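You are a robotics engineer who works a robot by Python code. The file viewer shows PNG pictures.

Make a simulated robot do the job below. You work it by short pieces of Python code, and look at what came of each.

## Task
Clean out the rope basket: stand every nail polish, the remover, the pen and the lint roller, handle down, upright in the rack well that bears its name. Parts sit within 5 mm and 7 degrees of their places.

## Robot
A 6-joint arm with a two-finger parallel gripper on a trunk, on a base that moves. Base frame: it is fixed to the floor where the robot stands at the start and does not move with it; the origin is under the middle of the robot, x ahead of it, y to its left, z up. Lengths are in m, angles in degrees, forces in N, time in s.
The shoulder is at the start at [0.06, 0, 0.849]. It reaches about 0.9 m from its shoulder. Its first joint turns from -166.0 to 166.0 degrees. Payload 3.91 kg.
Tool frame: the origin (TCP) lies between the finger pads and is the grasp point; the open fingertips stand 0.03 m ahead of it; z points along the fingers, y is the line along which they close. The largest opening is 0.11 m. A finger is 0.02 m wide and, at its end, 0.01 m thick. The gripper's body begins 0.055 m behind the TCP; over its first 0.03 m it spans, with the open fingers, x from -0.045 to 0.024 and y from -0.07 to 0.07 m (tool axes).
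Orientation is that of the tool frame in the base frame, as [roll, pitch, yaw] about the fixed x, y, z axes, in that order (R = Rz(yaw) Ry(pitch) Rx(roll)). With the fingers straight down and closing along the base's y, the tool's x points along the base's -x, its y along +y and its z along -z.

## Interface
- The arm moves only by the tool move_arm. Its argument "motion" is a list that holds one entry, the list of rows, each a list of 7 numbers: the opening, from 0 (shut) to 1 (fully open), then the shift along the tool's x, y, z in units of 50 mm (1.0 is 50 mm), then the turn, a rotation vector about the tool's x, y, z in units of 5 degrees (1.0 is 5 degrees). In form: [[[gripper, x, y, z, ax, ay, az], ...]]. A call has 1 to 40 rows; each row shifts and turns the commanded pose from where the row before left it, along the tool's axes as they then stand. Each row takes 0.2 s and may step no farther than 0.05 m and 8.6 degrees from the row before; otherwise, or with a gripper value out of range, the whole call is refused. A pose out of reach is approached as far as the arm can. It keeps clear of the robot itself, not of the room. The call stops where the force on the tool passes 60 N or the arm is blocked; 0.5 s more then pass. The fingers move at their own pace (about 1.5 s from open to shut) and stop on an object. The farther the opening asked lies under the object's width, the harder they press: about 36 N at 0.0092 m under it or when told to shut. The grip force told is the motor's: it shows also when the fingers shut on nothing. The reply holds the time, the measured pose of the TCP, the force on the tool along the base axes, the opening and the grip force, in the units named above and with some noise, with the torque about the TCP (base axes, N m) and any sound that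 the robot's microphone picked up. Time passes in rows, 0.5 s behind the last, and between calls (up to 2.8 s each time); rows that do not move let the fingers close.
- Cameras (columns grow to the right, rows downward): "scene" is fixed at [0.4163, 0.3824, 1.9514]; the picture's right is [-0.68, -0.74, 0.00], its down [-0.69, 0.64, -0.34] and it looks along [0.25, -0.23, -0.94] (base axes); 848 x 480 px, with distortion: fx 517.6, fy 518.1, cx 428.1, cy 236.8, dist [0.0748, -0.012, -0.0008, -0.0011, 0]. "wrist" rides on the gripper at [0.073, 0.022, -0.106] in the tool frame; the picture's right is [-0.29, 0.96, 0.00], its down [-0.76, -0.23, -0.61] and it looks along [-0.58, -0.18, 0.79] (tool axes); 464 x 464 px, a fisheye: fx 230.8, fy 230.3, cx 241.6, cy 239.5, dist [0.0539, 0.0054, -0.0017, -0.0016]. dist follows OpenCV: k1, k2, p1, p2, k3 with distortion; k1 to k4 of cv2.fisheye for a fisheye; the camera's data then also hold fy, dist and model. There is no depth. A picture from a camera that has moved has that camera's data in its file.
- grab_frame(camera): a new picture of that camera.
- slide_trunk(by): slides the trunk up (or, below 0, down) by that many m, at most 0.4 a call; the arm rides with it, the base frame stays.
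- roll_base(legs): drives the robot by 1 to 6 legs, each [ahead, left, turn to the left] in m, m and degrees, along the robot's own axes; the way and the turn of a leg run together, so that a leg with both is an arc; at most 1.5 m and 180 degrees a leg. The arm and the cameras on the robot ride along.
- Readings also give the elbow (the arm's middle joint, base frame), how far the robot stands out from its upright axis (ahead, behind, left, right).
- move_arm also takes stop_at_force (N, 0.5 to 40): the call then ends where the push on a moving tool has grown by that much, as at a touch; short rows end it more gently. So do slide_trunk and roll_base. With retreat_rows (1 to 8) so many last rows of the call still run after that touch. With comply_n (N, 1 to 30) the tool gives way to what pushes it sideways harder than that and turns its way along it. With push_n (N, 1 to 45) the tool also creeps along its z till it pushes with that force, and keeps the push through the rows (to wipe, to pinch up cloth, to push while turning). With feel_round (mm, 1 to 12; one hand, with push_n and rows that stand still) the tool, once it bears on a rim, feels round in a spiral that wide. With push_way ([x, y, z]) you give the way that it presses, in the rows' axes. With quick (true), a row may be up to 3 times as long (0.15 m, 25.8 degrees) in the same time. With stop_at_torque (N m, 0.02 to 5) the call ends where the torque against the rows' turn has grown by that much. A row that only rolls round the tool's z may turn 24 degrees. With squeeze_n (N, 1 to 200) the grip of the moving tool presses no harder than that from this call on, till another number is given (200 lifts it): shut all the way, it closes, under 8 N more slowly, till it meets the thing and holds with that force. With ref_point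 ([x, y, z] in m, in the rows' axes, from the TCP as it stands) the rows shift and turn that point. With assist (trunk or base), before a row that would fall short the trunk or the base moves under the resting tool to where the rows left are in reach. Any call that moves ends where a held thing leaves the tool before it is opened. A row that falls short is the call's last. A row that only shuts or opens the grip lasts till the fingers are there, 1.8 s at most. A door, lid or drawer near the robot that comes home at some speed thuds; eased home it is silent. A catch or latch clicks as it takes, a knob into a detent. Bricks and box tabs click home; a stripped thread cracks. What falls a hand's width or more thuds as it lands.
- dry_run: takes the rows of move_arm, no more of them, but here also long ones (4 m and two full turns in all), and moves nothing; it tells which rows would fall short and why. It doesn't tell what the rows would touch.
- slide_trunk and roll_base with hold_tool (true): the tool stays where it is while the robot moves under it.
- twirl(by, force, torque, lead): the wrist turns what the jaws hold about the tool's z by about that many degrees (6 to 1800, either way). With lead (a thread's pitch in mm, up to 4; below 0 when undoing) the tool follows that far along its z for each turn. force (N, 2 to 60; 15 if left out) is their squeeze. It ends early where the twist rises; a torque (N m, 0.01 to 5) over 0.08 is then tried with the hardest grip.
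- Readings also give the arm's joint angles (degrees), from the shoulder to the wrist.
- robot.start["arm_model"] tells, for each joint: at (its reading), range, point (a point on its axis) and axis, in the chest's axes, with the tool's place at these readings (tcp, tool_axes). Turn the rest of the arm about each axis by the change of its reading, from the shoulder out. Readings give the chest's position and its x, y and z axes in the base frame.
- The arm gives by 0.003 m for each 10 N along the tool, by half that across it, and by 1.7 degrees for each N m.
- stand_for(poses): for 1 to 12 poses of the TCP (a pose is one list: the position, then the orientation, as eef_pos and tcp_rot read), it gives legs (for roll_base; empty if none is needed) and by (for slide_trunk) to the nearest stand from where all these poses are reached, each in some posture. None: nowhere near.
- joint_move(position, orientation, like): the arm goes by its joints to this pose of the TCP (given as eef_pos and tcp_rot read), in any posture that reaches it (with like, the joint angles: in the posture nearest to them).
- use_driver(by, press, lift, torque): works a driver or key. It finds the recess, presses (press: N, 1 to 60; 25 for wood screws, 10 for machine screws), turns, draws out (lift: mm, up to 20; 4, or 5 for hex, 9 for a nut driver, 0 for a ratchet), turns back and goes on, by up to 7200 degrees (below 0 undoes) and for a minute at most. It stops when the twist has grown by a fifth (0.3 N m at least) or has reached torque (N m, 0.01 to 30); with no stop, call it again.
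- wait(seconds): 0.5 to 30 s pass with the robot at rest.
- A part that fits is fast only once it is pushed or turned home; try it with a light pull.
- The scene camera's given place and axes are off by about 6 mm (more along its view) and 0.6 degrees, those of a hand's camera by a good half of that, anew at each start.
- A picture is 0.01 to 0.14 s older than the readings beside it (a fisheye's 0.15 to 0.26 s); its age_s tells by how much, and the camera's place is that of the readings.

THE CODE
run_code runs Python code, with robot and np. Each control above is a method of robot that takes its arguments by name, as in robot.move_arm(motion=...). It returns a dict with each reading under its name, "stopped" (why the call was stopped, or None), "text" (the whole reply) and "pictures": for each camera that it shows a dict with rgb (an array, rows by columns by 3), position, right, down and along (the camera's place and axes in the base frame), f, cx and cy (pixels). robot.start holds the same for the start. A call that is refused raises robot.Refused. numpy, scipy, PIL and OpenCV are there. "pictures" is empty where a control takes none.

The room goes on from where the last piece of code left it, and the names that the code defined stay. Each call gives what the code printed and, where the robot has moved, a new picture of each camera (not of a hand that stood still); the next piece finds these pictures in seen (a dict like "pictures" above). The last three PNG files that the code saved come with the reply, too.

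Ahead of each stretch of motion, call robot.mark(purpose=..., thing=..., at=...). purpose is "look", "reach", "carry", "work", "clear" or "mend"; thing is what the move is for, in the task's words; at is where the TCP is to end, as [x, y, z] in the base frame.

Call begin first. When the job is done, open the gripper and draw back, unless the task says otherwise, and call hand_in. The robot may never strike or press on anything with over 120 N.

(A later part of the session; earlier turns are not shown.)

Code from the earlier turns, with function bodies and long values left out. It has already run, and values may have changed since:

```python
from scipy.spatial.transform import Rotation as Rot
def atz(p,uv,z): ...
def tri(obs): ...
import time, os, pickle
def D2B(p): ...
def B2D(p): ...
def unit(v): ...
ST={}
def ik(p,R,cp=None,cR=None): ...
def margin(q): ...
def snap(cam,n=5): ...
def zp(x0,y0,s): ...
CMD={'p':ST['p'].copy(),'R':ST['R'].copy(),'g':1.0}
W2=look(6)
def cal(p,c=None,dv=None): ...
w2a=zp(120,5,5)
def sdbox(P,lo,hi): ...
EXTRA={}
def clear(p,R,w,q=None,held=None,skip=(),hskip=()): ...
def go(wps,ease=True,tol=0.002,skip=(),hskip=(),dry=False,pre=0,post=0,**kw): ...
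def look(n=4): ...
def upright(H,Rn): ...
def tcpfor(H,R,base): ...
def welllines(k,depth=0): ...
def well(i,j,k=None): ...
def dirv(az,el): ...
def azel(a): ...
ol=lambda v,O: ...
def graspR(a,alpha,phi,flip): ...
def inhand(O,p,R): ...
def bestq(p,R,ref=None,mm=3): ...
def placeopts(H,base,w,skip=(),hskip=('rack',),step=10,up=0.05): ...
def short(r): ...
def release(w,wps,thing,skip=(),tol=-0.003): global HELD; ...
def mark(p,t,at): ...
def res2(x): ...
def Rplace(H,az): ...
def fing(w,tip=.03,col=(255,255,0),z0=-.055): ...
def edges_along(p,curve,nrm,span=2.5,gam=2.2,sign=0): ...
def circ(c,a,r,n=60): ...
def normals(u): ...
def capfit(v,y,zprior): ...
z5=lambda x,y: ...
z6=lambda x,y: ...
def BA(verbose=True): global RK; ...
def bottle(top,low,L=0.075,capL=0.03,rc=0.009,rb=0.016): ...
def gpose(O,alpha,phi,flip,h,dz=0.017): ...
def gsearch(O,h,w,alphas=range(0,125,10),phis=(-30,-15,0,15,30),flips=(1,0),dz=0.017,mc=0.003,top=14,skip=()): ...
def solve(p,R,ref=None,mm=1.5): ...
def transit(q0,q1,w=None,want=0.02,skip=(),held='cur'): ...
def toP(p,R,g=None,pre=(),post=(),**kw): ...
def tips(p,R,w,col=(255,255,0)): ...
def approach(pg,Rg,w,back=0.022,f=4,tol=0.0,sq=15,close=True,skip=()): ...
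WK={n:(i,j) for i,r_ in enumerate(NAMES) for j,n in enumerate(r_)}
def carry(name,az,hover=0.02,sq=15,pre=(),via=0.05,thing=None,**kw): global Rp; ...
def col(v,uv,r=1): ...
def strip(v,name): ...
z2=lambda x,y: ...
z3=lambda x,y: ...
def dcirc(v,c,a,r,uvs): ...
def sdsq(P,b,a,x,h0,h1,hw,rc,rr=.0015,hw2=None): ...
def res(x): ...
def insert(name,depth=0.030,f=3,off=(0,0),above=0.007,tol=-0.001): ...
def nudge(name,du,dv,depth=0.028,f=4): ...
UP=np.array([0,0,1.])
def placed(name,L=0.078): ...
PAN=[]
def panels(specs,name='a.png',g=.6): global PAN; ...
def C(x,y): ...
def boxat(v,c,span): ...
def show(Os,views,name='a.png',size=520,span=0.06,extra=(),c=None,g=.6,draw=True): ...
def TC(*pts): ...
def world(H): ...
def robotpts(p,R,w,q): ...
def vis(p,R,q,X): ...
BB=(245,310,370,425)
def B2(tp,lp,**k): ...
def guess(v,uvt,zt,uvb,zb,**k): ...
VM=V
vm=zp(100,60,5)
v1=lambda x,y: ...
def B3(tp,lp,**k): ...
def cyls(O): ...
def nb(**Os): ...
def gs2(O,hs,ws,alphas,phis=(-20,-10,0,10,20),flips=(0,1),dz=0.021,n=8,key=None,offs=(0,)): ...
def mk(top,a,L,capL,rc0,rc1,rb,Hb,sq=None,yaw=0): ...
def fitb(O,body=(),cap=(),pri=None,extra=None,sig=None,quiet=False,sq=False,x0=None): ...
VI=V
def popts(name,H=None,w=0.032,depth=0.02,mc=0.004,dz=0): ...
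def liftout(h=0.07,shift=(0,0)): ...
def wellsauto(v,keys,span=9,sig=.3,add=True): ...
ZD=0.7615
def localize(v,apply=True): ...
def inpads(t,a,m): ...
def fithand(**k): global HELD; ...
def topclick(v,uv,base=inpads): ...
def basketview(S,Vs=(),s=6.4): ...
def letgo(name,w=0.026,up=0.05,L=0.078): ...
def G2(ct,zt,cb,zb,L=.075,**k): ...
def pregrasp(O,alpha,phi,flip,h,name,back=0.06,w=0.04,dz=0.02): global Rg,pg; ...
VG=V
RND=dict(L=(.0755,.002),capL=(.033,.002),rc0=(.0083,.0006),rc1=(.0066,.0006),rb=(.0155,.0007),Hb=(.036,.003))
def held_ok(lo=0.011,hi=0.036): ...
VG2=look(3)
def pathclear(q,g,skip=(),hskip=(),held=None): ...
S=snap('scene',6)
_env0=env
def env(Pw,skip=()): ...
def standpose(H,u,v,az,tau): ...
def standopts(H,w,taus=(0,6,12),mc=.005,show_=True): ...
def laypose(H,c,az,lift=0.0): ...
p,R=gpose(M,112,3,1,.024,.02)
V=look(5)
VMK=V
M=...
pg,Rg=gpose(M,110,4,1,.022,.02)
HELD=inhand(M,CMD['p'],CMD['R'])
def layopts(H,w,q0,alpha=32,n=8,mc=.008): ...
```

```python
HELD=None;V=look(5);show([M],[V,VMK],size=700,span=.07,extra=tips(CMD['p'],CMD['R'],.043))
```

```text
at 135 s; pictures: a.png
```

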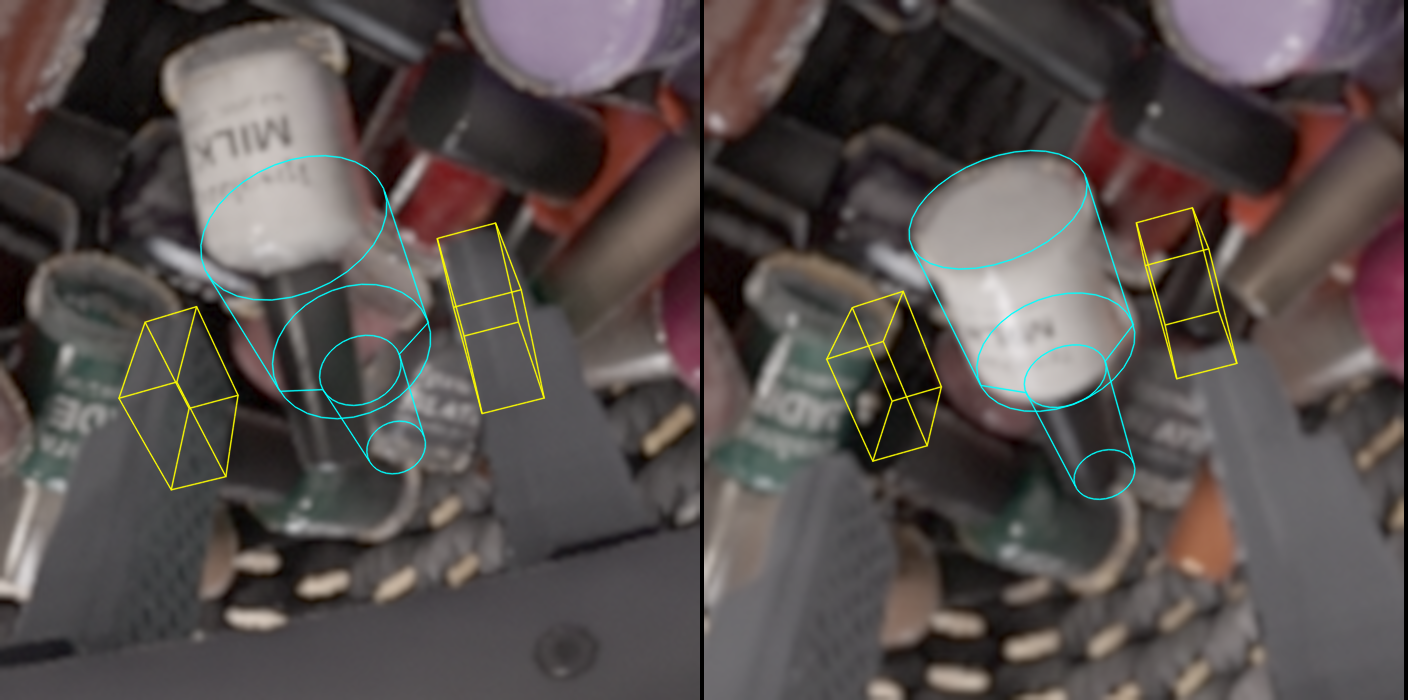

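```python
VM2=V
M0=G2((325,470),.83,(255,55),.79,rb=.016)
MD={k:(v,.0004) for k,v in dict(L=.076,capL=.033,rc0=.0084,rc1=.0068,rb=.0158,Hb=.036).items()}
M=fitb(M0,body=[(168,95),(185,160),(205,235),(345,50),(358,130),(372,205),(250,22),(310,20),(185,45)],cap=[(265,300),(290,400),(305,460),(345,285),(355,370),(352,455),(328,482)],pri=MD,sig=(.02,.5))
show([M],[V],size=500,span=.06);gsearch(M,.058,.028,alphas=range(20,100,5),phis=(-10,0,10),top=5)
```

```text
top [0.609  0.5522 0.83  ] base [0.5657 0.6    0.7917] az/el [-48.  31.] len 0.078
  top [0.6071 0.5592 0.8336] base [0.5626 0.6027 0.7898] +- [1.1 1.4 2.5] az/el [-44.  35.] {'L': np.float64(76.1), 'capL': np.float64(33.0), 'rc0': np.float64(7.6), 'rc1': np.float64(6.4), 'rb': np.float64(15.7), 'Hb': np.float64(36.0)} res [ 1.2 -0.1 -1.6  1.5 -0.3 -1.2  0.2 -0.2  0.4 -1.  -0.6 -0.2 -0.  -1.9 -1.5  6.7]
alpha 40 f0/10:11
alpha 45 f1/10:5 f0/0:8 f0/10:19
alpha 50 f1/10:12 f0/0:14 f0/10:21
alpha 55 f1/0:7 f1/10:18 f0/-10:6 f0/0:19 f0/10:15
alpha 60 f1/0:13 f1/10:24 f0/-10:11 f0/0:18 f0/10:9
at 135 s; pictures: a.png
```

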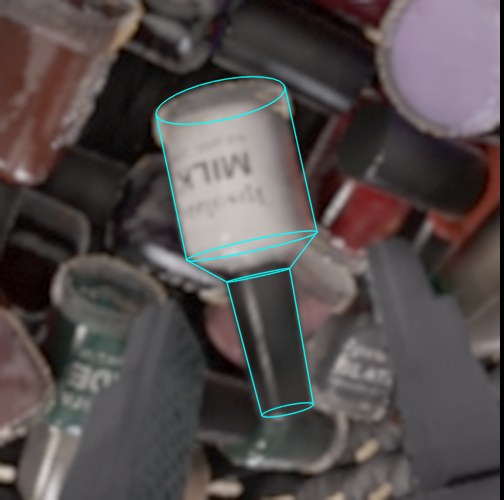

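```python
pg,Rg=gpose(M,50,8,1,.059,.02);print(clear(pg,Rg,.028));o=popts('MILK',inhand(M,pg,Rg),w=.024)
mark('mend','MILK nail polish',pg)
r=go([dict(p=CMD['p']+UP*.012,v=.01),dict(p=pg-Rg[:,2]*.025,R=Rg,g=.3,v=.012)])
V=look(5);S=snap('scene',4);show([M],[V,VM2,S],size=500,span=.055,extra=tips(pg,Rg,.028))
```

```text
(0.012027936708465706, 'basket', 'body')
MILK -140:10(rack-finger)/v17 -130:9(rack-finger)/v7 -120:7(rack-finger)/v-3 -110:6(rack-finger)/v-10 -100:5(rack-finger)/v-15 -90:5(rack-finger)/v-20 -80:5(rack-finger)/v-32 -70:6(rack-finger)/v-33 110:4(IRIS-body)/v76 120:7(rack-finger)/v79
  rows 5 clear 0.0296 basket body row 1 jmargin 55
t136 D[0.5974 0.563  0.8685] err[0.8 0.2 0.2] w0.0331 gf0 F[-0.9, -0.2, 0.2] T[-0.01, 0.0, 0.0] q[-52  58  71   5  44  96]
at 136 s; pictures: scene, wrist, a.png
```

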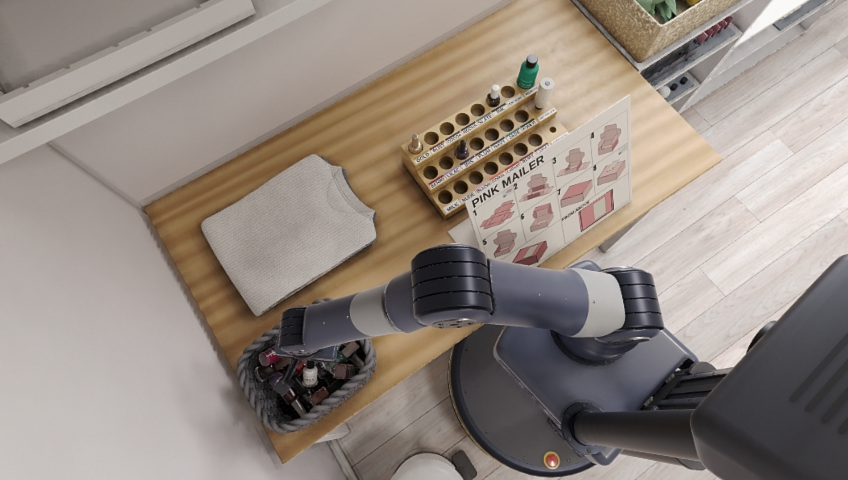

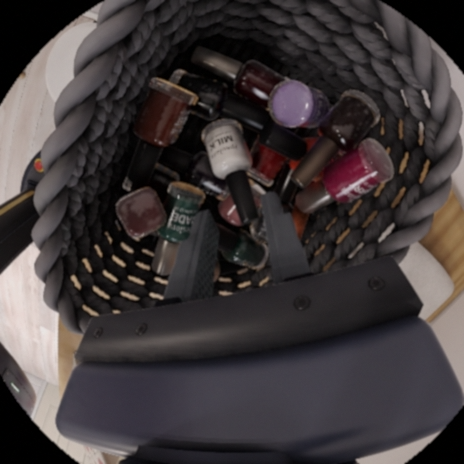

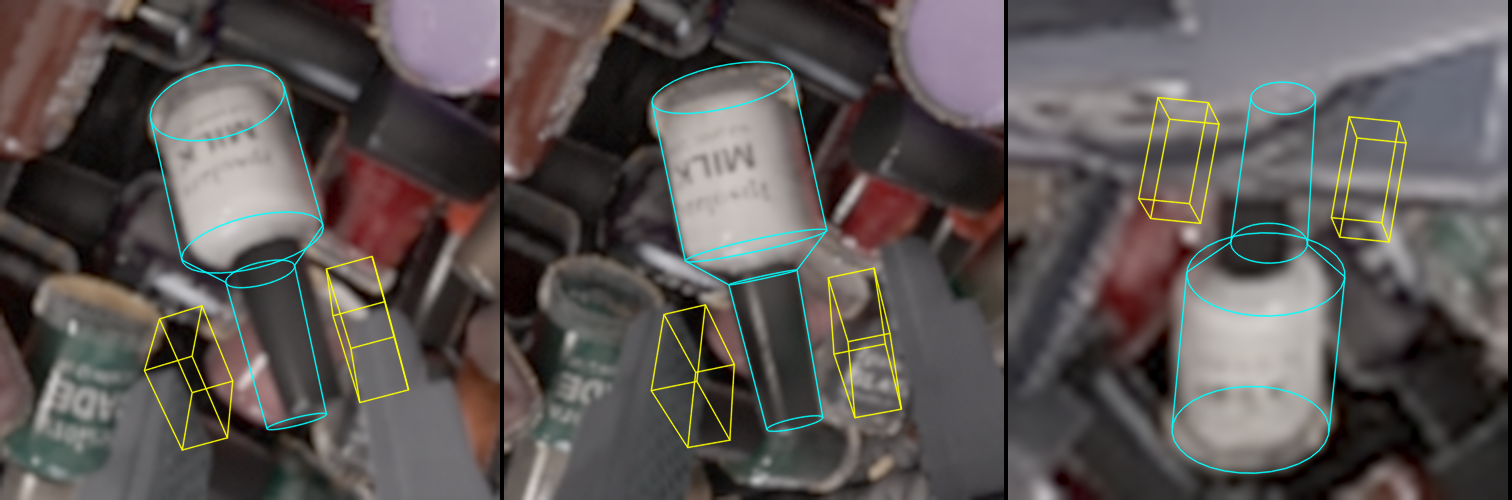

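```python
VM3=V
pr=dict(RND,capL=(.036,.003),Hb=(.033,.003))
M=fitb(M,body=[(150,120),(178,220),(290,100),(318,205),(225,64),(655,110),(680,225),(797,80),(820,190),(735,62),(1172,310),(1168,430),(1328,290),(1330,420),(1250,475)],cap=[(240,300),(272,405),(305,275),(327,390),(305,428),(735,300),(765,410),(805,290),(822,400),(797,432),(1225,220),(1292,220)],pri=pr,quiet=True)
pg,Rg=gpose(M,50,8,1,.059,.02)
r=approach(pg,Rg,0.028,back=.018)
HELD=inhand(M,CMD['p'],CMD['R']);VM4=look(3)
if held_ok():
    r=carry('MILK',-135,0.014,pre=liftout(0.1))
    V=look(5);S=snap('scene',6);localize(V);show([world(HELD)],[V,S],extra=welllines(WK['MILK']),size=650,span=.055)
```

```text
top [0.6066 0.5619 0.8383] base [0.5627 0.6033 0.7911] +- [0.6 0.6 1.3] az/el [-43.  38.] {'L': np.float64(76.6), 'capL': np.float64(36.5), 'rc0': np.float64(7.8), 'rc1': np.float64(5.8), 'rb': np.float64(15.7), 'Hb': np.float64(30.8)} res 
  rows 7 clear 0.0189 basket body row 7 jmargin 56
t138 D[0.595  0.5684 0.8479] err[-0.7 -0.9  0.6] w0.0274 gf0 F[0.6, 0.5, 0.5] T[-0.01, -0.01, 0.01] q[-53  61  68   1  44  99]
  left to go 0.0002
t139 D[0.5946 0.5686 0.8476] err[-0.9 -0.3  0.1] w0.0153 gf12 F[0.8, -0.6, 0.1] T[-0.03, 0.04, -0.01] q[-53  62  68   1  44  99] mean force: [-0.07, 0.06, 0.07]
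  rows 23 clear 0.0092 rack held row 22 jmargin 14
t144 D[0.7657 0.1268 0.8803] err[ 1.1 -0.2 -0.2] w0.0152 gf12 F[0.1, 0.5, -0.6] T[-0.01, -0.01, 0.05] q[ -9  69  59 -21  97 158]
  localize: only 0 wells
at 144 s; pictures: scene, wrist, a.png
```

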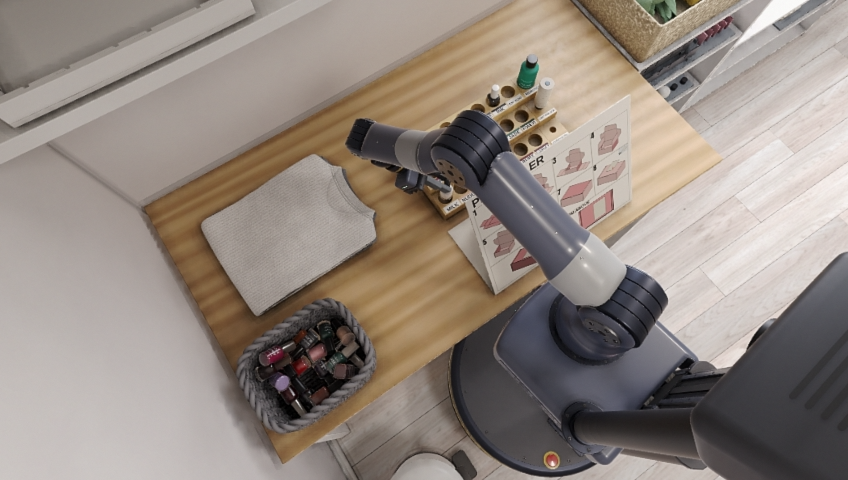

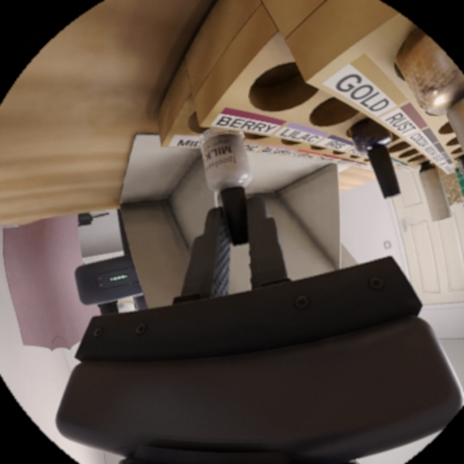

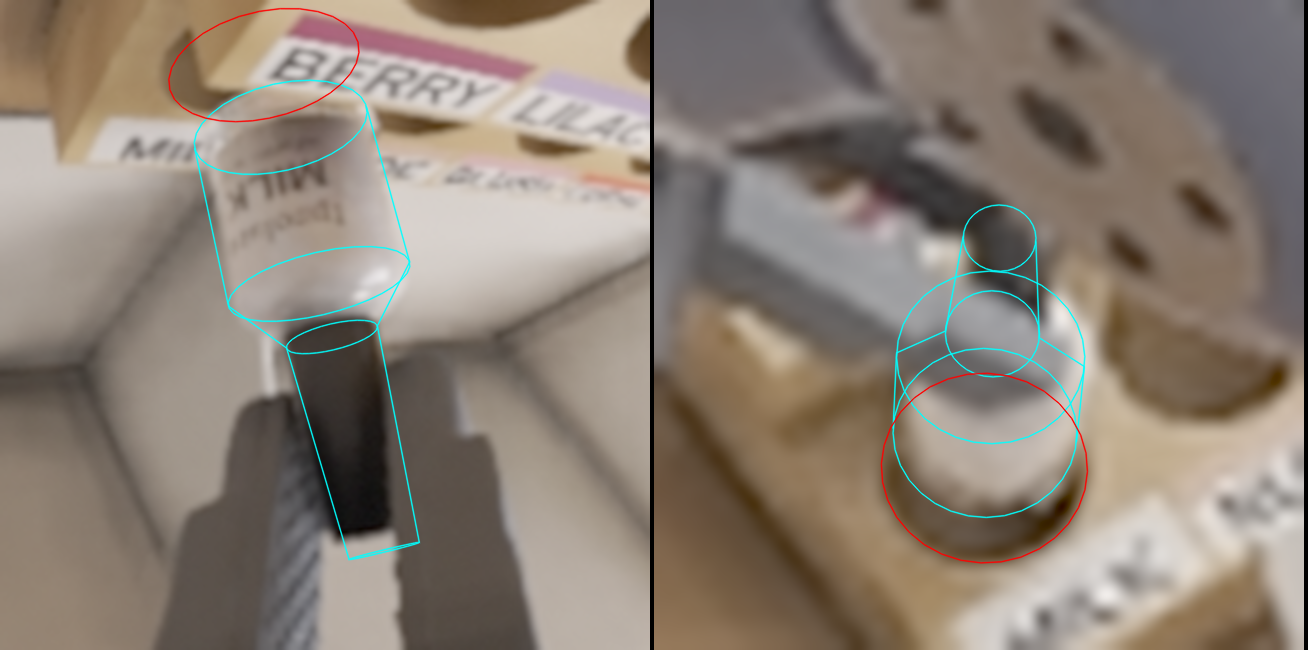

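```python
_,uv=C(1012,245)
pr=dict(L=(.073,.002),capL=(.034,.002),rc0=(.008,.0005),rc1=(.006,.0007),rb=(.0156,.0005),Hb=(.031,.002))
O=fitb(world(HELD),body=[(200,150),(215,230),(228,290),(380,125),(395,200),(405,255),(290,86),(335,88),(235,108),(905,430),(925,480),(960,508),(1000,515),(1050,495),(1082,440),(1090,360)],cap=[(288,350),(297,390),(378,335),(365,535),(340,538)],pri=pr,extra=topclick(S,uv),sig=(.004,.06))
H0=HELD;HELD=inhand(O,CMD['p'],CMD['R']);print(H0['b'],H0['a'],HELD['b'],HELD['a'])
def after(name):
    global V,S
    V=look(3);S=snap('scene',6);bx=boxat(V,well(*WK[name])+UP*.02,.05);panels([(S,BB,6.4,[]),(V,bx,400/(bx[2]-bx[0]),welllines(WK[name]))])
d=insert('MILK',tol=-.003);after('MILK')
```

```text
top [0.7526 0.1145 0.8818] base [0.754  0.1139 0.8082] +- [0.4 0.4 0.4] az/el [158.  89.] {'L': np.float64(73.6), 'capL': np.float64(34.1), 'rc0': np.float64(7.9), 'rc1': np.float64(6.1), 'rb': np.float64(15.7), 'Hb': np.float64(28.9)} res [ 0.2  0.3  0.   1.7  0.1 -0.4  0.5  0.  -0.7 -0.8 -0.6  0.1  0.3 -0.1 -0.5 -0.5 -0.1  0.6 -0.6 -0.5  0.2]
[0.045  0.0005 0.0583] [-0.7651  0.0022 -0.6439] [0.0443 0.0012 0.0595] [-0.7695 -0.0169 -0.6385]
  rows 11 clear 0.0037 rack finger row 11 jmargin 14
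t146 D[0.7655 0.1274 0.8479] err[  0.6   0.5 -32.5] w0.0152 gf12 F[-0.3, -0.6, -1.2] T[-0.02, -0.01, 0.0] q[ -9  74  56 -21  96 158] STOP: stopped in row 9: the force on the tool changed by as much as was asked; the commanded pose now lies on the row's line, as far along as the tool got
  base rel. well [-0.001  -0.0001 -0.0187]
at 147 s; pictures: scene, wrist, a.png
```

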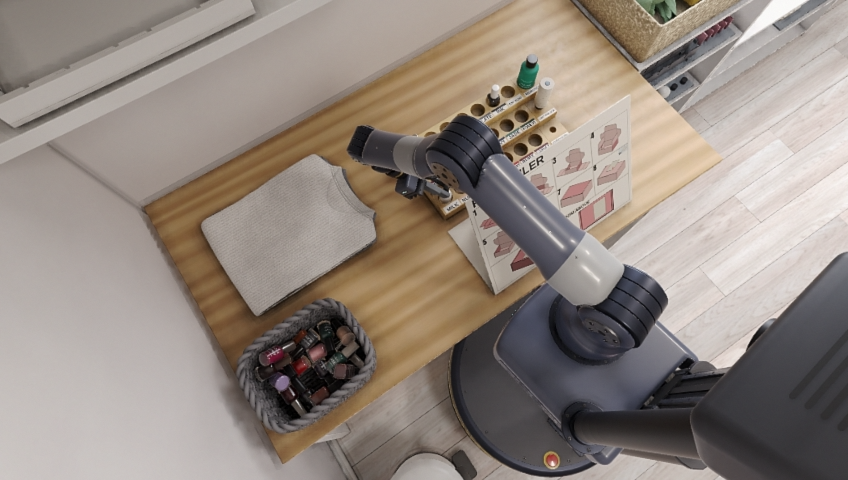

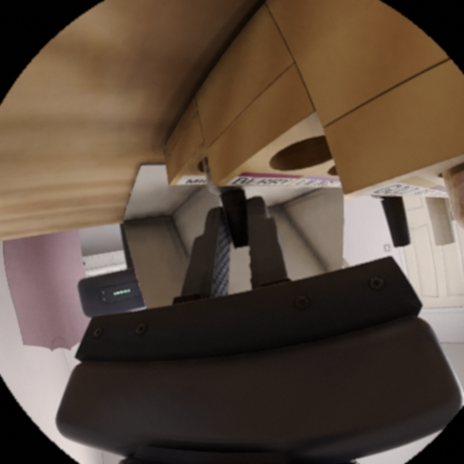

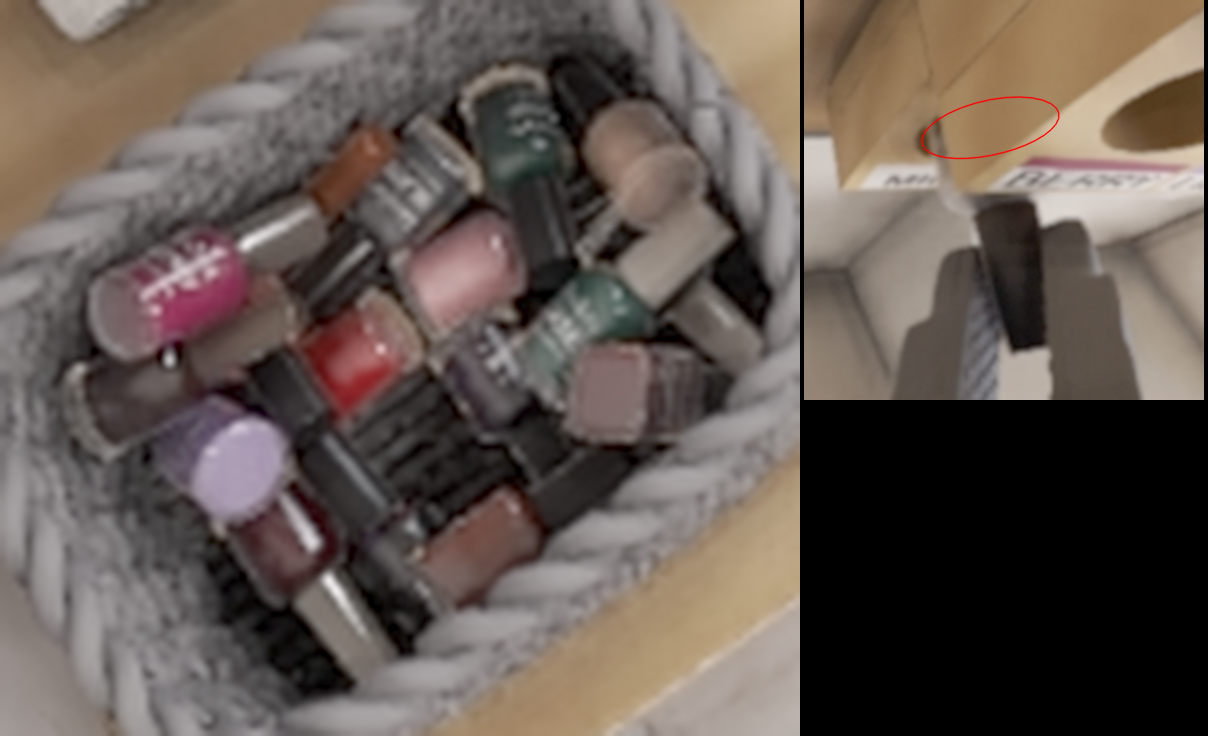

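```python
SB=S
panels([(VM3,(105,35,405,295),2.9,[]),(VG,(170,60,400,270),3.2,[])],g=.55)
PA=PAN
panels([(SB,BB,6.4,[]),(VI,(90,0,330,270),2.9,[])],g=.55,name='b.png')
PB=PAN
```

```text
at 147 s; pictures: a.png, b.png
```

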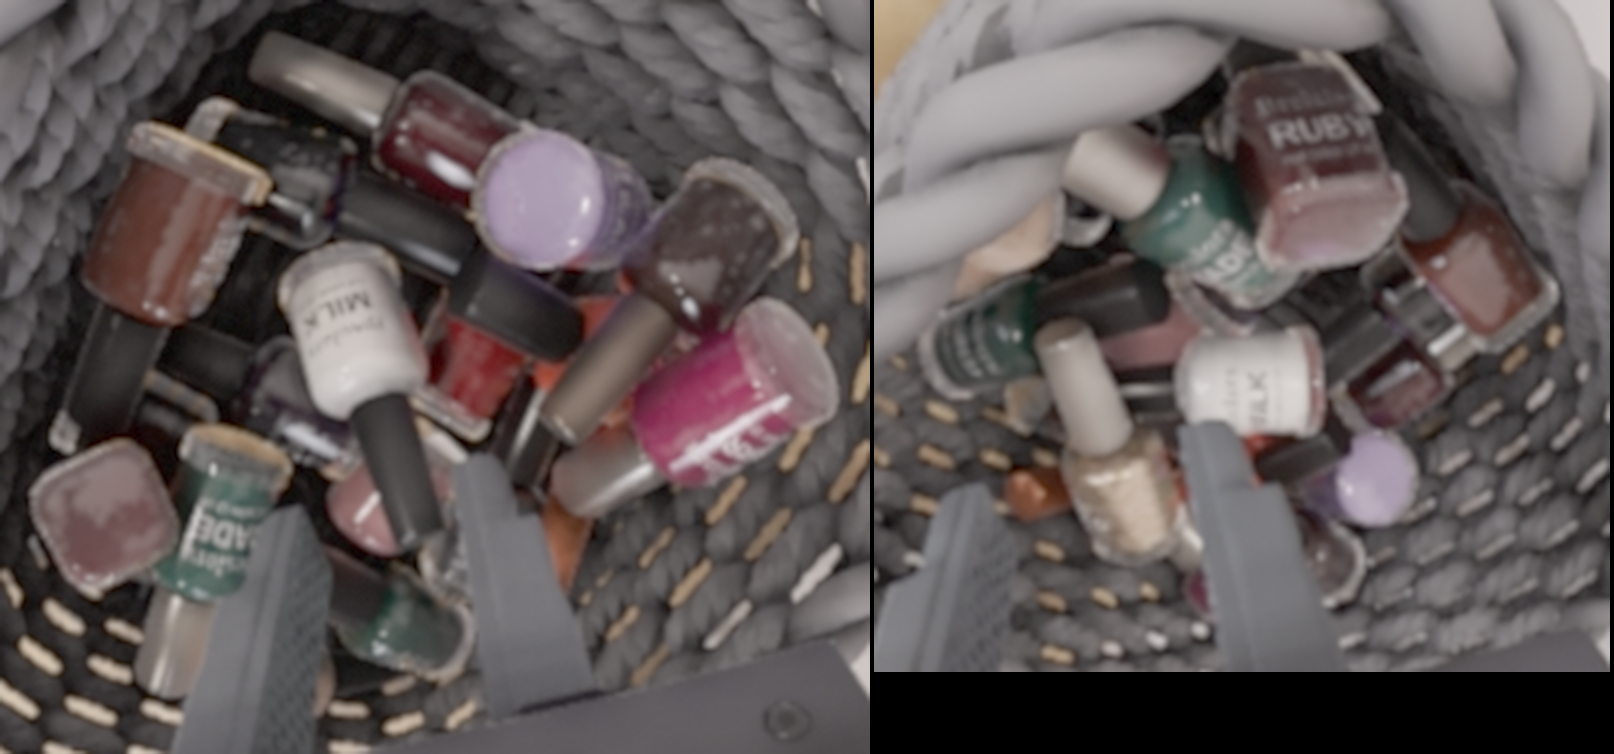

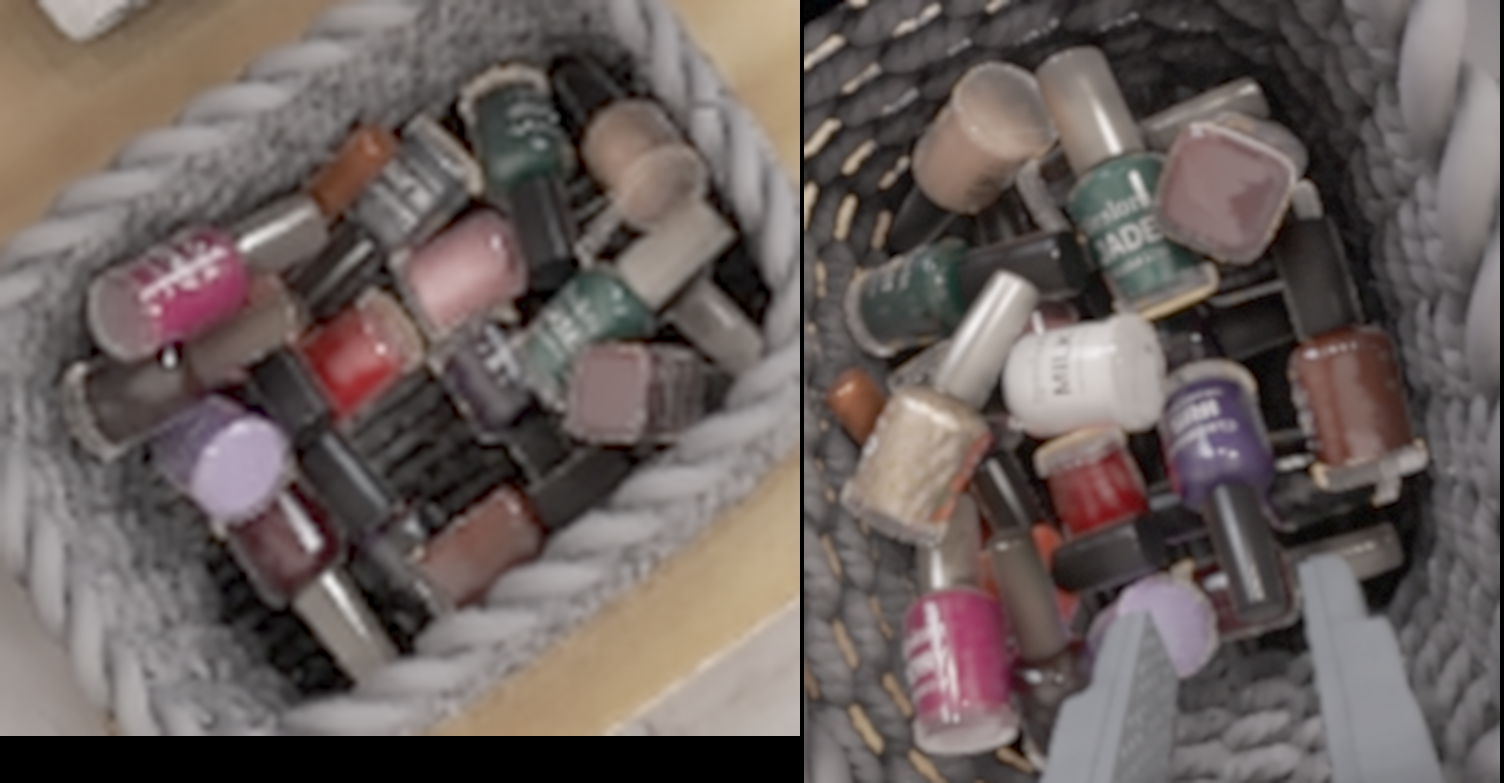

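```python
def CP(Pn,x,y):
    for v,bx,s,x0,w in Pn:
        if x0<=x<x0+w+4: return v,np.array(zp(bx[0],bx[1],s)(x-x0,y))
a_=lambda x,y:CP(PA,x,y);b_=lambda x,y:CP(PB,x,y)
def Tq(*obs):
    X,e=tri([(cal(p),np.array(uv)) for p,uv in obs]);return X,max(np.abs(x).max() for x in e)
PILE={}
def reg(name,base,other,L=.075,rb=.0157,rc=.008,kind='top'):
    (b,e1),(o,e2)=Tq(*base),Tq(*other);a=unit(o-b);ln=np.linalg.norm(o-b)
    if kind=='top' and .066<ln<.085: L=ln
    PILE[name]=mk(b+a*L,a,L,.033,rc,rc-.001,rb,.033)
    print('%-7s base %s top %s az/el %s len %.3f err %.1f %.1f'%(name,np.round(B2D(b),3),np.round(B2D(b+a*L),3),np.round(azel(a)),ln,e1,e2))
vg2=lambda x,y:(VG2,np.array([x,y]))
reg('RUBY',[b_(610,393),b_(1228,192),a_(103,520),a_(1330,222)],[b_(688,392),a_(1290,98),vg2(333,88)],kind='sh',rb=.0165)
reg('NUDE',[b_(657,185),b_(1003,107),(VM,vm(1090,405))],[b_(572,72),b_(905,245)])
reg('BERRY',[b_(128,312),a_(783,360),b_(965,735)],[b_(318,215),a_(572,492),b_(955,510)])
reg('BROWN',[b_(85,410),a_(745,200),(W2,w2a(1100,655))],[b_(285,300),a_(562,425),b_(1010,535),(VM,vm(452,645))],rc=.009)
reg('LILAC',[b_(238,465),a_(537,200),a_(1375,480)],[b_(192,436),a_(608,215),a_(1335,492)],kind='sh')
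reg('GARNET',[b_(255,505),a_(510,170),a_(1360,410)],[b_(372,672),a_(262,55),b_(1398,545)],rb=.0165)
reg('DARK',[b_(420,590),a_(205,150)],[b_(312,445),a_(470,255),a_(1325,358)],rb=.0165)
reg('RUST',[b_(435,580),a_(205,160),b_(1368,470),a_(1515,315)],[b_(625,455),a_(95,425),b_(1305,215)],rb=.0165)
reg('JADE',[b_(535,365),a_(238,452),b_(1165,298)],[b_(712,222),a_(172,680),b_(1070,62),a_(1085,160)],rc=.01)
reg('PLUM',[b_(462,335),a_(340,440)],[b_(555,475),a_(165,340)])
reg('BLUSH',[b_(415,300),a_(430,445)],[b_(500,240),a_(365,520)],kind='sh')
reg('CHERRY',[b_(395,325),a_(445,410),b_(1080,447)],[b_(320,375),b_(1105,520),a_(495,330)],kind='sh')
reg('SLATE',[b_(450,155),b_(915,365),a_(1020,405)],[b_(295,305),a_(535,385),b_(995,450)])
reg('FOREST',[b_(500,85),a_(450,640),b_(862,310),a_(940,362)],[b_(555,290),b_(1080,260),a_(1160,285)],rc=.009)
reg('CORAL',[b_(1030,590),a_(615,345)],[b_(310,430),a_(460,280),b_(1165,545),a_(1335,450)],kind='sh')
print('pen',B2D(Tq(b_(375,145),b_(850,392),a_(1030,495))[0]))
def pileview(views,span=.125,size=780,names=None,name='a.png',extra=()):
    show([O for k,O in PILE.items() if names is None or k in names],views,name=name,size=size,span=span,c=D2B([.586,.575,.8]),extra=extra)
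pileview([SB,VM3])
```

```text
RUBY    base [0.54  0.534 0.837] top [0.516 0.483 0.788] az/el [-116.  -41.] len 0.029 err 3.4 2.9
NUDE    base [0.591 0.487 0.818] top [0.653 0.494 0.767] az/el [  6. -39.] len 0.081 err 1.2 0.1
BERRY   base [0.644 0.646 0.857] top [0.652 0.59  0.8  ] az/el [-82. -45.] len 0.080 err 3.2 3.2
BROWN   base [0.635 0.681 0.815] top [0.621 0.604 0.834] az/el [-100.   14.] len 0.080 err 1.7 2.0
LILAC   base [0.59  0.645 0.821] top [0.648 0.676 0.784] az/el [ 28. -30.] len 0.026 err 2.5 1.8
GARNET  base [0.586 0.654 0.783] top [0.515 0.644 0.794] az/el [-172.    8.] len 0.073 err 1.5 2.2
DARK    base [0.523 0.615 0.829] top [0.58  0.628 0.782] az/el [ 13. -39.] len 0.088 err 0.3 2.7
RUST    base [0.522 0.612 0.822] top [0.523 0.542 0.811] az/el [-89.  -9.] len 0.072 err 1.7 3.5
JADE    base [0.564 0.553 0.809] top [0.57  0.485 0.825] az/el [-85.  13.] len 0.070 err 1.8 7.0
PLUM    base [0.587 0.567 0.805] top [0.512 0.566 0.796] az/el [-179.   -7.] len 0.055 err 2.2 1.7
BLUSH   base [0.611 0.576 0.791] top [0.612 0.503 0.772] az/el [-89. -14.] len 0.034 err 0.3 2.2
CHERRY  base [0.608 0.587 0.785] top [0.607 0.662 0.786] az/el [91.  0.] len 0.028 err 1.5 0.8
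SLATE   base [0.649 0.541 0.798] top [0.616 0.598 0.833] az/el [120.  28.] len 0.074 err 4.2 20.8
FOREST  base [0.662 0.516 0.784] top [0.585 0.534 0.811] az/el [167.  18.] len 0.084 err 5.1 3.1
CORAL   base [0.647 0.633 0.774] top [0.588 0.62  0.819] az/el [-168.   37.] len 0.077 err 0.4 6.1
pen [0.6568 0.5509 0.8276]
at 147 s; pictures: a.png
```

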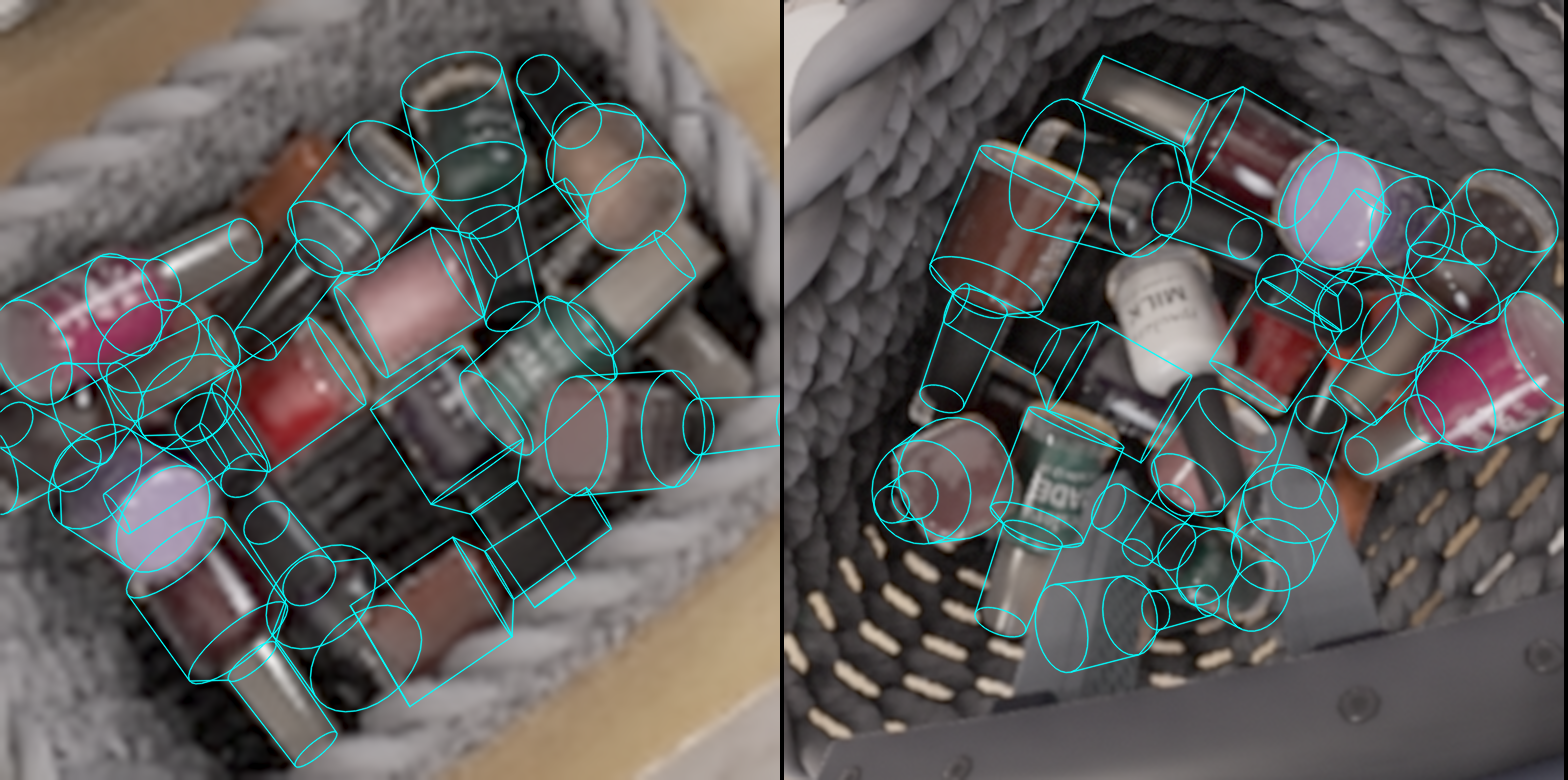

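```python
def setb(name,b,t,L=.075,rb=.0157,rc=.008):
    a=unit(t-b);PILE[name]=mk(b+a*L,a,L,.033,rc,rc-.001,rb,.033)
sz=lambda x,y,z:atz(cal(SB),b_(x,y)[1],z)
setb('GARNET',sz(255,505,.783),sz(372,672,.783));setb('DARK',sz(420,590,.783),sz(312,445,.783));setb('PLUM',sz(462,335,.783),sz(555,475,.783))
setb('BLUSH',sz(415,300,.785),sz(500,240,.783));setb('CHERRY',sz(395,325,.783),sz(320,375,.783));setb('SLATE',sz(450,155,.785),sz(295,305,.79))
setb('RUBY',D2B([.541,.532,.837]),D2B([.526,.494,.773]),L=.076,rb=.0165)
setb('NUDE',sz(657,185,.825),sz(572,72,.775));setb('BERRY',sz(128,312,.852),sz(318,215,.812))
setb('LILAC',D2B([.589,.6445,.824]),D2B([.638,.658,.773]));setb('JADE',D2B([.566,.553,.811]),D2B([.5725,.4794,.817]),rc=.01)
setb('RUST',sz(435,580,.815),sz(625,455,.808),rb=.0155);setb('FOREST',sz(500,85,.795),sz(555,290,.81),rc=.009);setb('CORAL',D2B([.652,.626,.783]),D2B([.585,.617,.80]))
PENX=[(D2B([.657,.551,.826]),unit(D2B([-.003,.06,-.035])),.1,.007)]
def nbs(name):
    EXTRA.clear();EXTRA.update({'n_'+k:cyls(O) for k,O in PILE.items() if k!=name})
    if name!='PEN' and PENX: EXTRA['n_pen']=PENX
def gs3(name,cands,dz=0.021,n=6,pref=0.0,offs=((0,0),)):
    """cands: list of (h,w,alphas,phis)"""
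    O=PILE[name];nbs(name);out=[]
    for h,w,alphas,phis in cands:
      for alpha in alphas:
        for phi in phis:
          for flip in(0,1):
            p0,R=gpose(O,alpha,phi,flip,h,dz)
            if R[2,2]>-.6: continue
            q=bestq(p0,R,mm=2)
            if q is None: continue
            for off in offs:
              p=p0+R[:,0]*off[0]+R[:,1]*off[1];c=clear(p,R,w,q)
              if c[0]>-.006: c=min(c,clear(p-R[:,2]*.02,R,w),clear(p-R[:,2]*.05,R,w))
              out.append((min(c[0],.005)+c[0]*.05-alpha*pref,'h%.3f a%d phi%d f%d off%s: %.1f %s/%s'%(h,alpha,phi,flip,off if any(off) else '',c[0]*1e3,c[1],c[2])))
    print(name);[print('  ',o[1]) for o in sorted(out,reverse=True)[:n]];EXTRA.clear()
t0=time.time()
ends=lambda w:[(.006,w,[180],range(0,180,15)),(.008,w,[165,150,135],range(-180,180,20))]
sides=lambda w,wc:[(.02,w,range(75,150,15),range(-40,41,20)),(.056,wc,range(45,135,15),range(-40,41,20))]
gs3('RUBY',ends(.037)+sides(.037,.026));gs3('NUDE',ends(.04)+sides(.04,.026));gs3('LILAC',ends(.04)+sides(.04,.026));gs3('BERRY',ends(.04)+sides(.04,.026));gs3('BROWN',sides(.04,.027));gs3('JADE',sides(.04,.029))
print(time.time()-t0);pileview([SB,VM3])
```

```text
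RUBY
   h0.006 a180 phi45 f0 off: 1.1 n_RUST/finger
   h0.006 a180 phi75 f1 off: 1.1 n_JADE/finger
   h0.006 a180 phi75 f0 off: 1.1 n_JADE/finger
   h0.006 a180 phi30 f1 off: 0.1 n_RUST/finger
   h0.006 a180 phi30 f0 off: 0.1 n_RUST/finger
   h0.006 a180 phi60 f0 off: 0.0 n_RUST/finger
NUDE
   h0.020 a105 phi-40 f0 off: -11.8 basket/finger
   h0.008 a135 phi-60 f1 off: -12.0 n_JADE/finger
   h0.020 a120 phi-40 f1 off: -12.3 basket/finger
   h0.020 a120 phi-40 f0 off: -12.3 basket/finger
   h0.020 a135 phi-40 f1 off: -12.6 basket/finger
   h0.020 a135 phi-40 f0 off: -12.6 basket/finger
LILAC
   h0.008 a135 phi20 f1 off: -1.2 basket/finger
   h0.008 a135 phi20 f0 off: -1.2 basket/finger
   h0.008 a150 phi20 f1 off: -1.8 n_CORAL/finger
   h0.008 a150 phi20 f0 off: -1.8 n_CORAL/finger
   h0.008 a150 phi60 f1 off: -2.0 n_CORAL/finger
   h0.008 a135 phi0 f1 off: -2.0 basket/finger
BERRY
   h0.056 a90 phi40 f1 off: -12.8 basket/finger
   h0.056 a105 phi40 f1 off: -12.9 basket/finger
   h0.056 a105 phi40 f0 off: -12.9 basket/finger
   h0.056 a120 phi40 f1 off: -13.5 basket/finger
   h0.056 a120 phi40 f0 off: -13.5 basket/finger
   h0.020 a75 phi0 f1 off: -14.5 basket/finger
BROWN
   h0.020 a75 phi0 f1 off: -11.9 basket/finger
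   h0.020 a75 phi0 f0 off: -11.9 basket/finger
   h0.056 a60 phi-20 f0 off: -13.8 n_BERRY/finger
   h0.056 a60 phi40 f1 off: -13.8 n_BERRY/finger
   h0.056 a60 phi40 f0 off: -13.8 n_BERRY/finger
   h0.056 a45 phi40 f1 off: -13.9 n_BERRY/finger
JADE
   h0.056 a120 phi-20 f1 off: -8.9 n_NUDE/finger
   h0.056 a120 phi-20 f0 off: -8.9 n_NUDE/finger
   h0.056 a90 phi0 f1 off: -9.0 n_NUDE/finger
   h0.056 a90 phi0 f0 off: -9.0 n_NUDE/finger
   h0.056 a75 phi0 f1 off: -9.8 n_NUDE/finger
   h0.056 a75 phi0 f0 off: -9.8 n_NUDE/finger
2.4029781818389893
at 147 s; pictures: a.png
```

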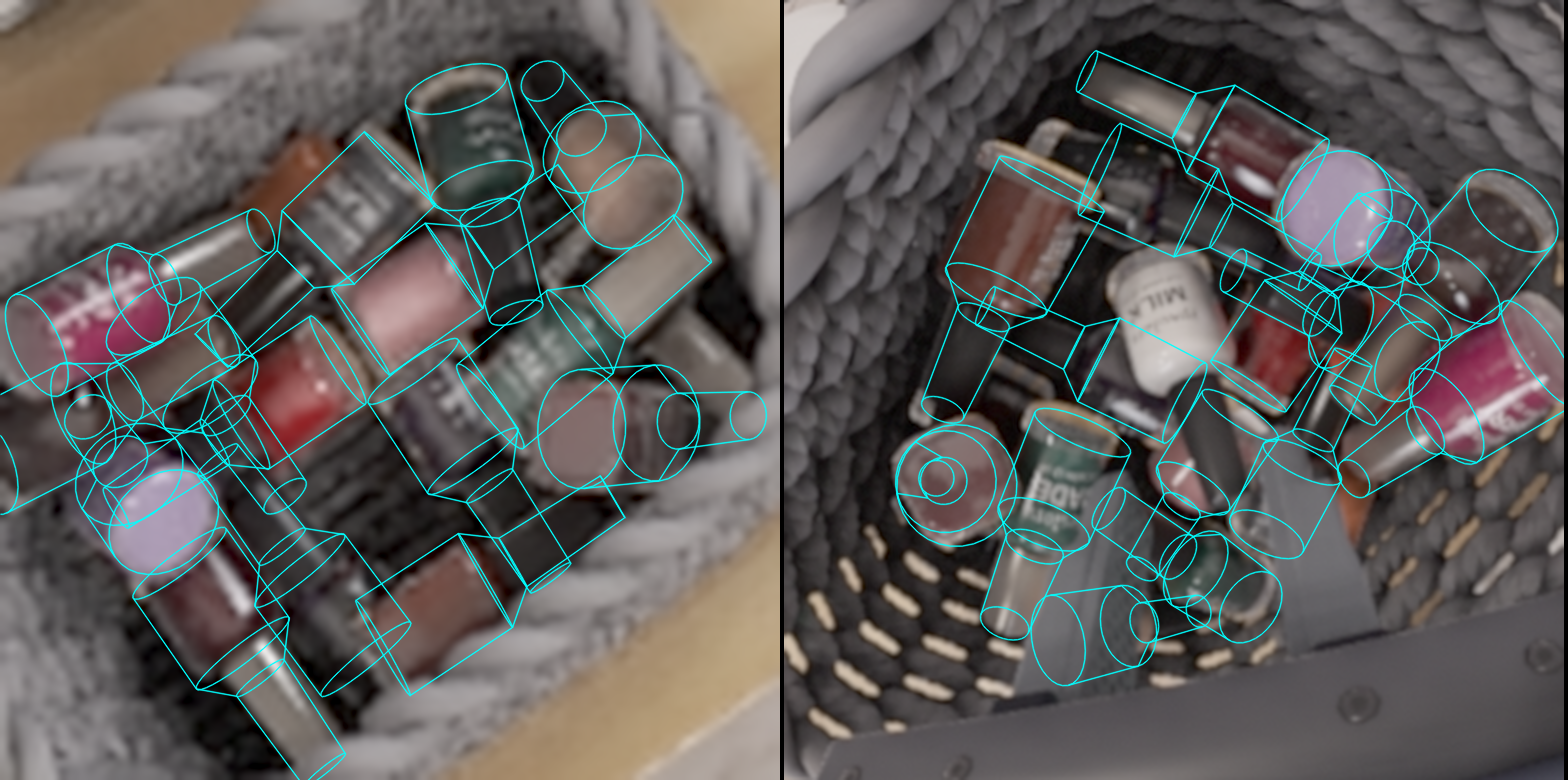

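```python
O=PILE['RUBY']
for f in(0,1):
    p,R=gpose(O,180,85,f,.006,.021);print(f,np.round(azel(R[:,0])),np.round(azel(R[:,2])),ik(p,R)[0])
fl=[f for f in(0,1) if B2D(gpose(O,180,85,f,.006)[1][:,0])[0]>0][0]
r=letgo('MILK')
pregrasp(O,180,85,fl,.006,'RUBY nail polish',back=.05,w=.045,dz=.021)
V=look(5);show([O],[V,SB,VG],size=520,span=.055)
```

```text
0 [163.   3.] [-112.  -57.] [-57.4989  75.9937  41.8646  -1.5402  94.5925  82.5528]
1 [-17.  -3.] [-112.  -57.] [-57.4989  75.9937  41.8646  -1.5402  94.5925 -97.4472]
  clear 0.0096 rack finger row 1
t148 D[0.7811 0.14   0.9146] err[ 1.6 -1.   0.7] w0.0261 gf0 F[-0.6, -0.3, 0.6] T[-0.01, 0.04, -0.02] q[-10  69  54 -21 104 156]
  rows 40 clear 0.0159 basket finger row 30 jmargin 7
t157 D[0.5543 0.5648 0.8917] err[ 0.5  0.2 -0.1] w0.0444 gf0 F[0.3, -0.3, 1.0] T[0.01, 0.03, 0.04] q[-58  77  32  -2 104 -98]
at 157 s; pictures: scene, wrist, a.png
```

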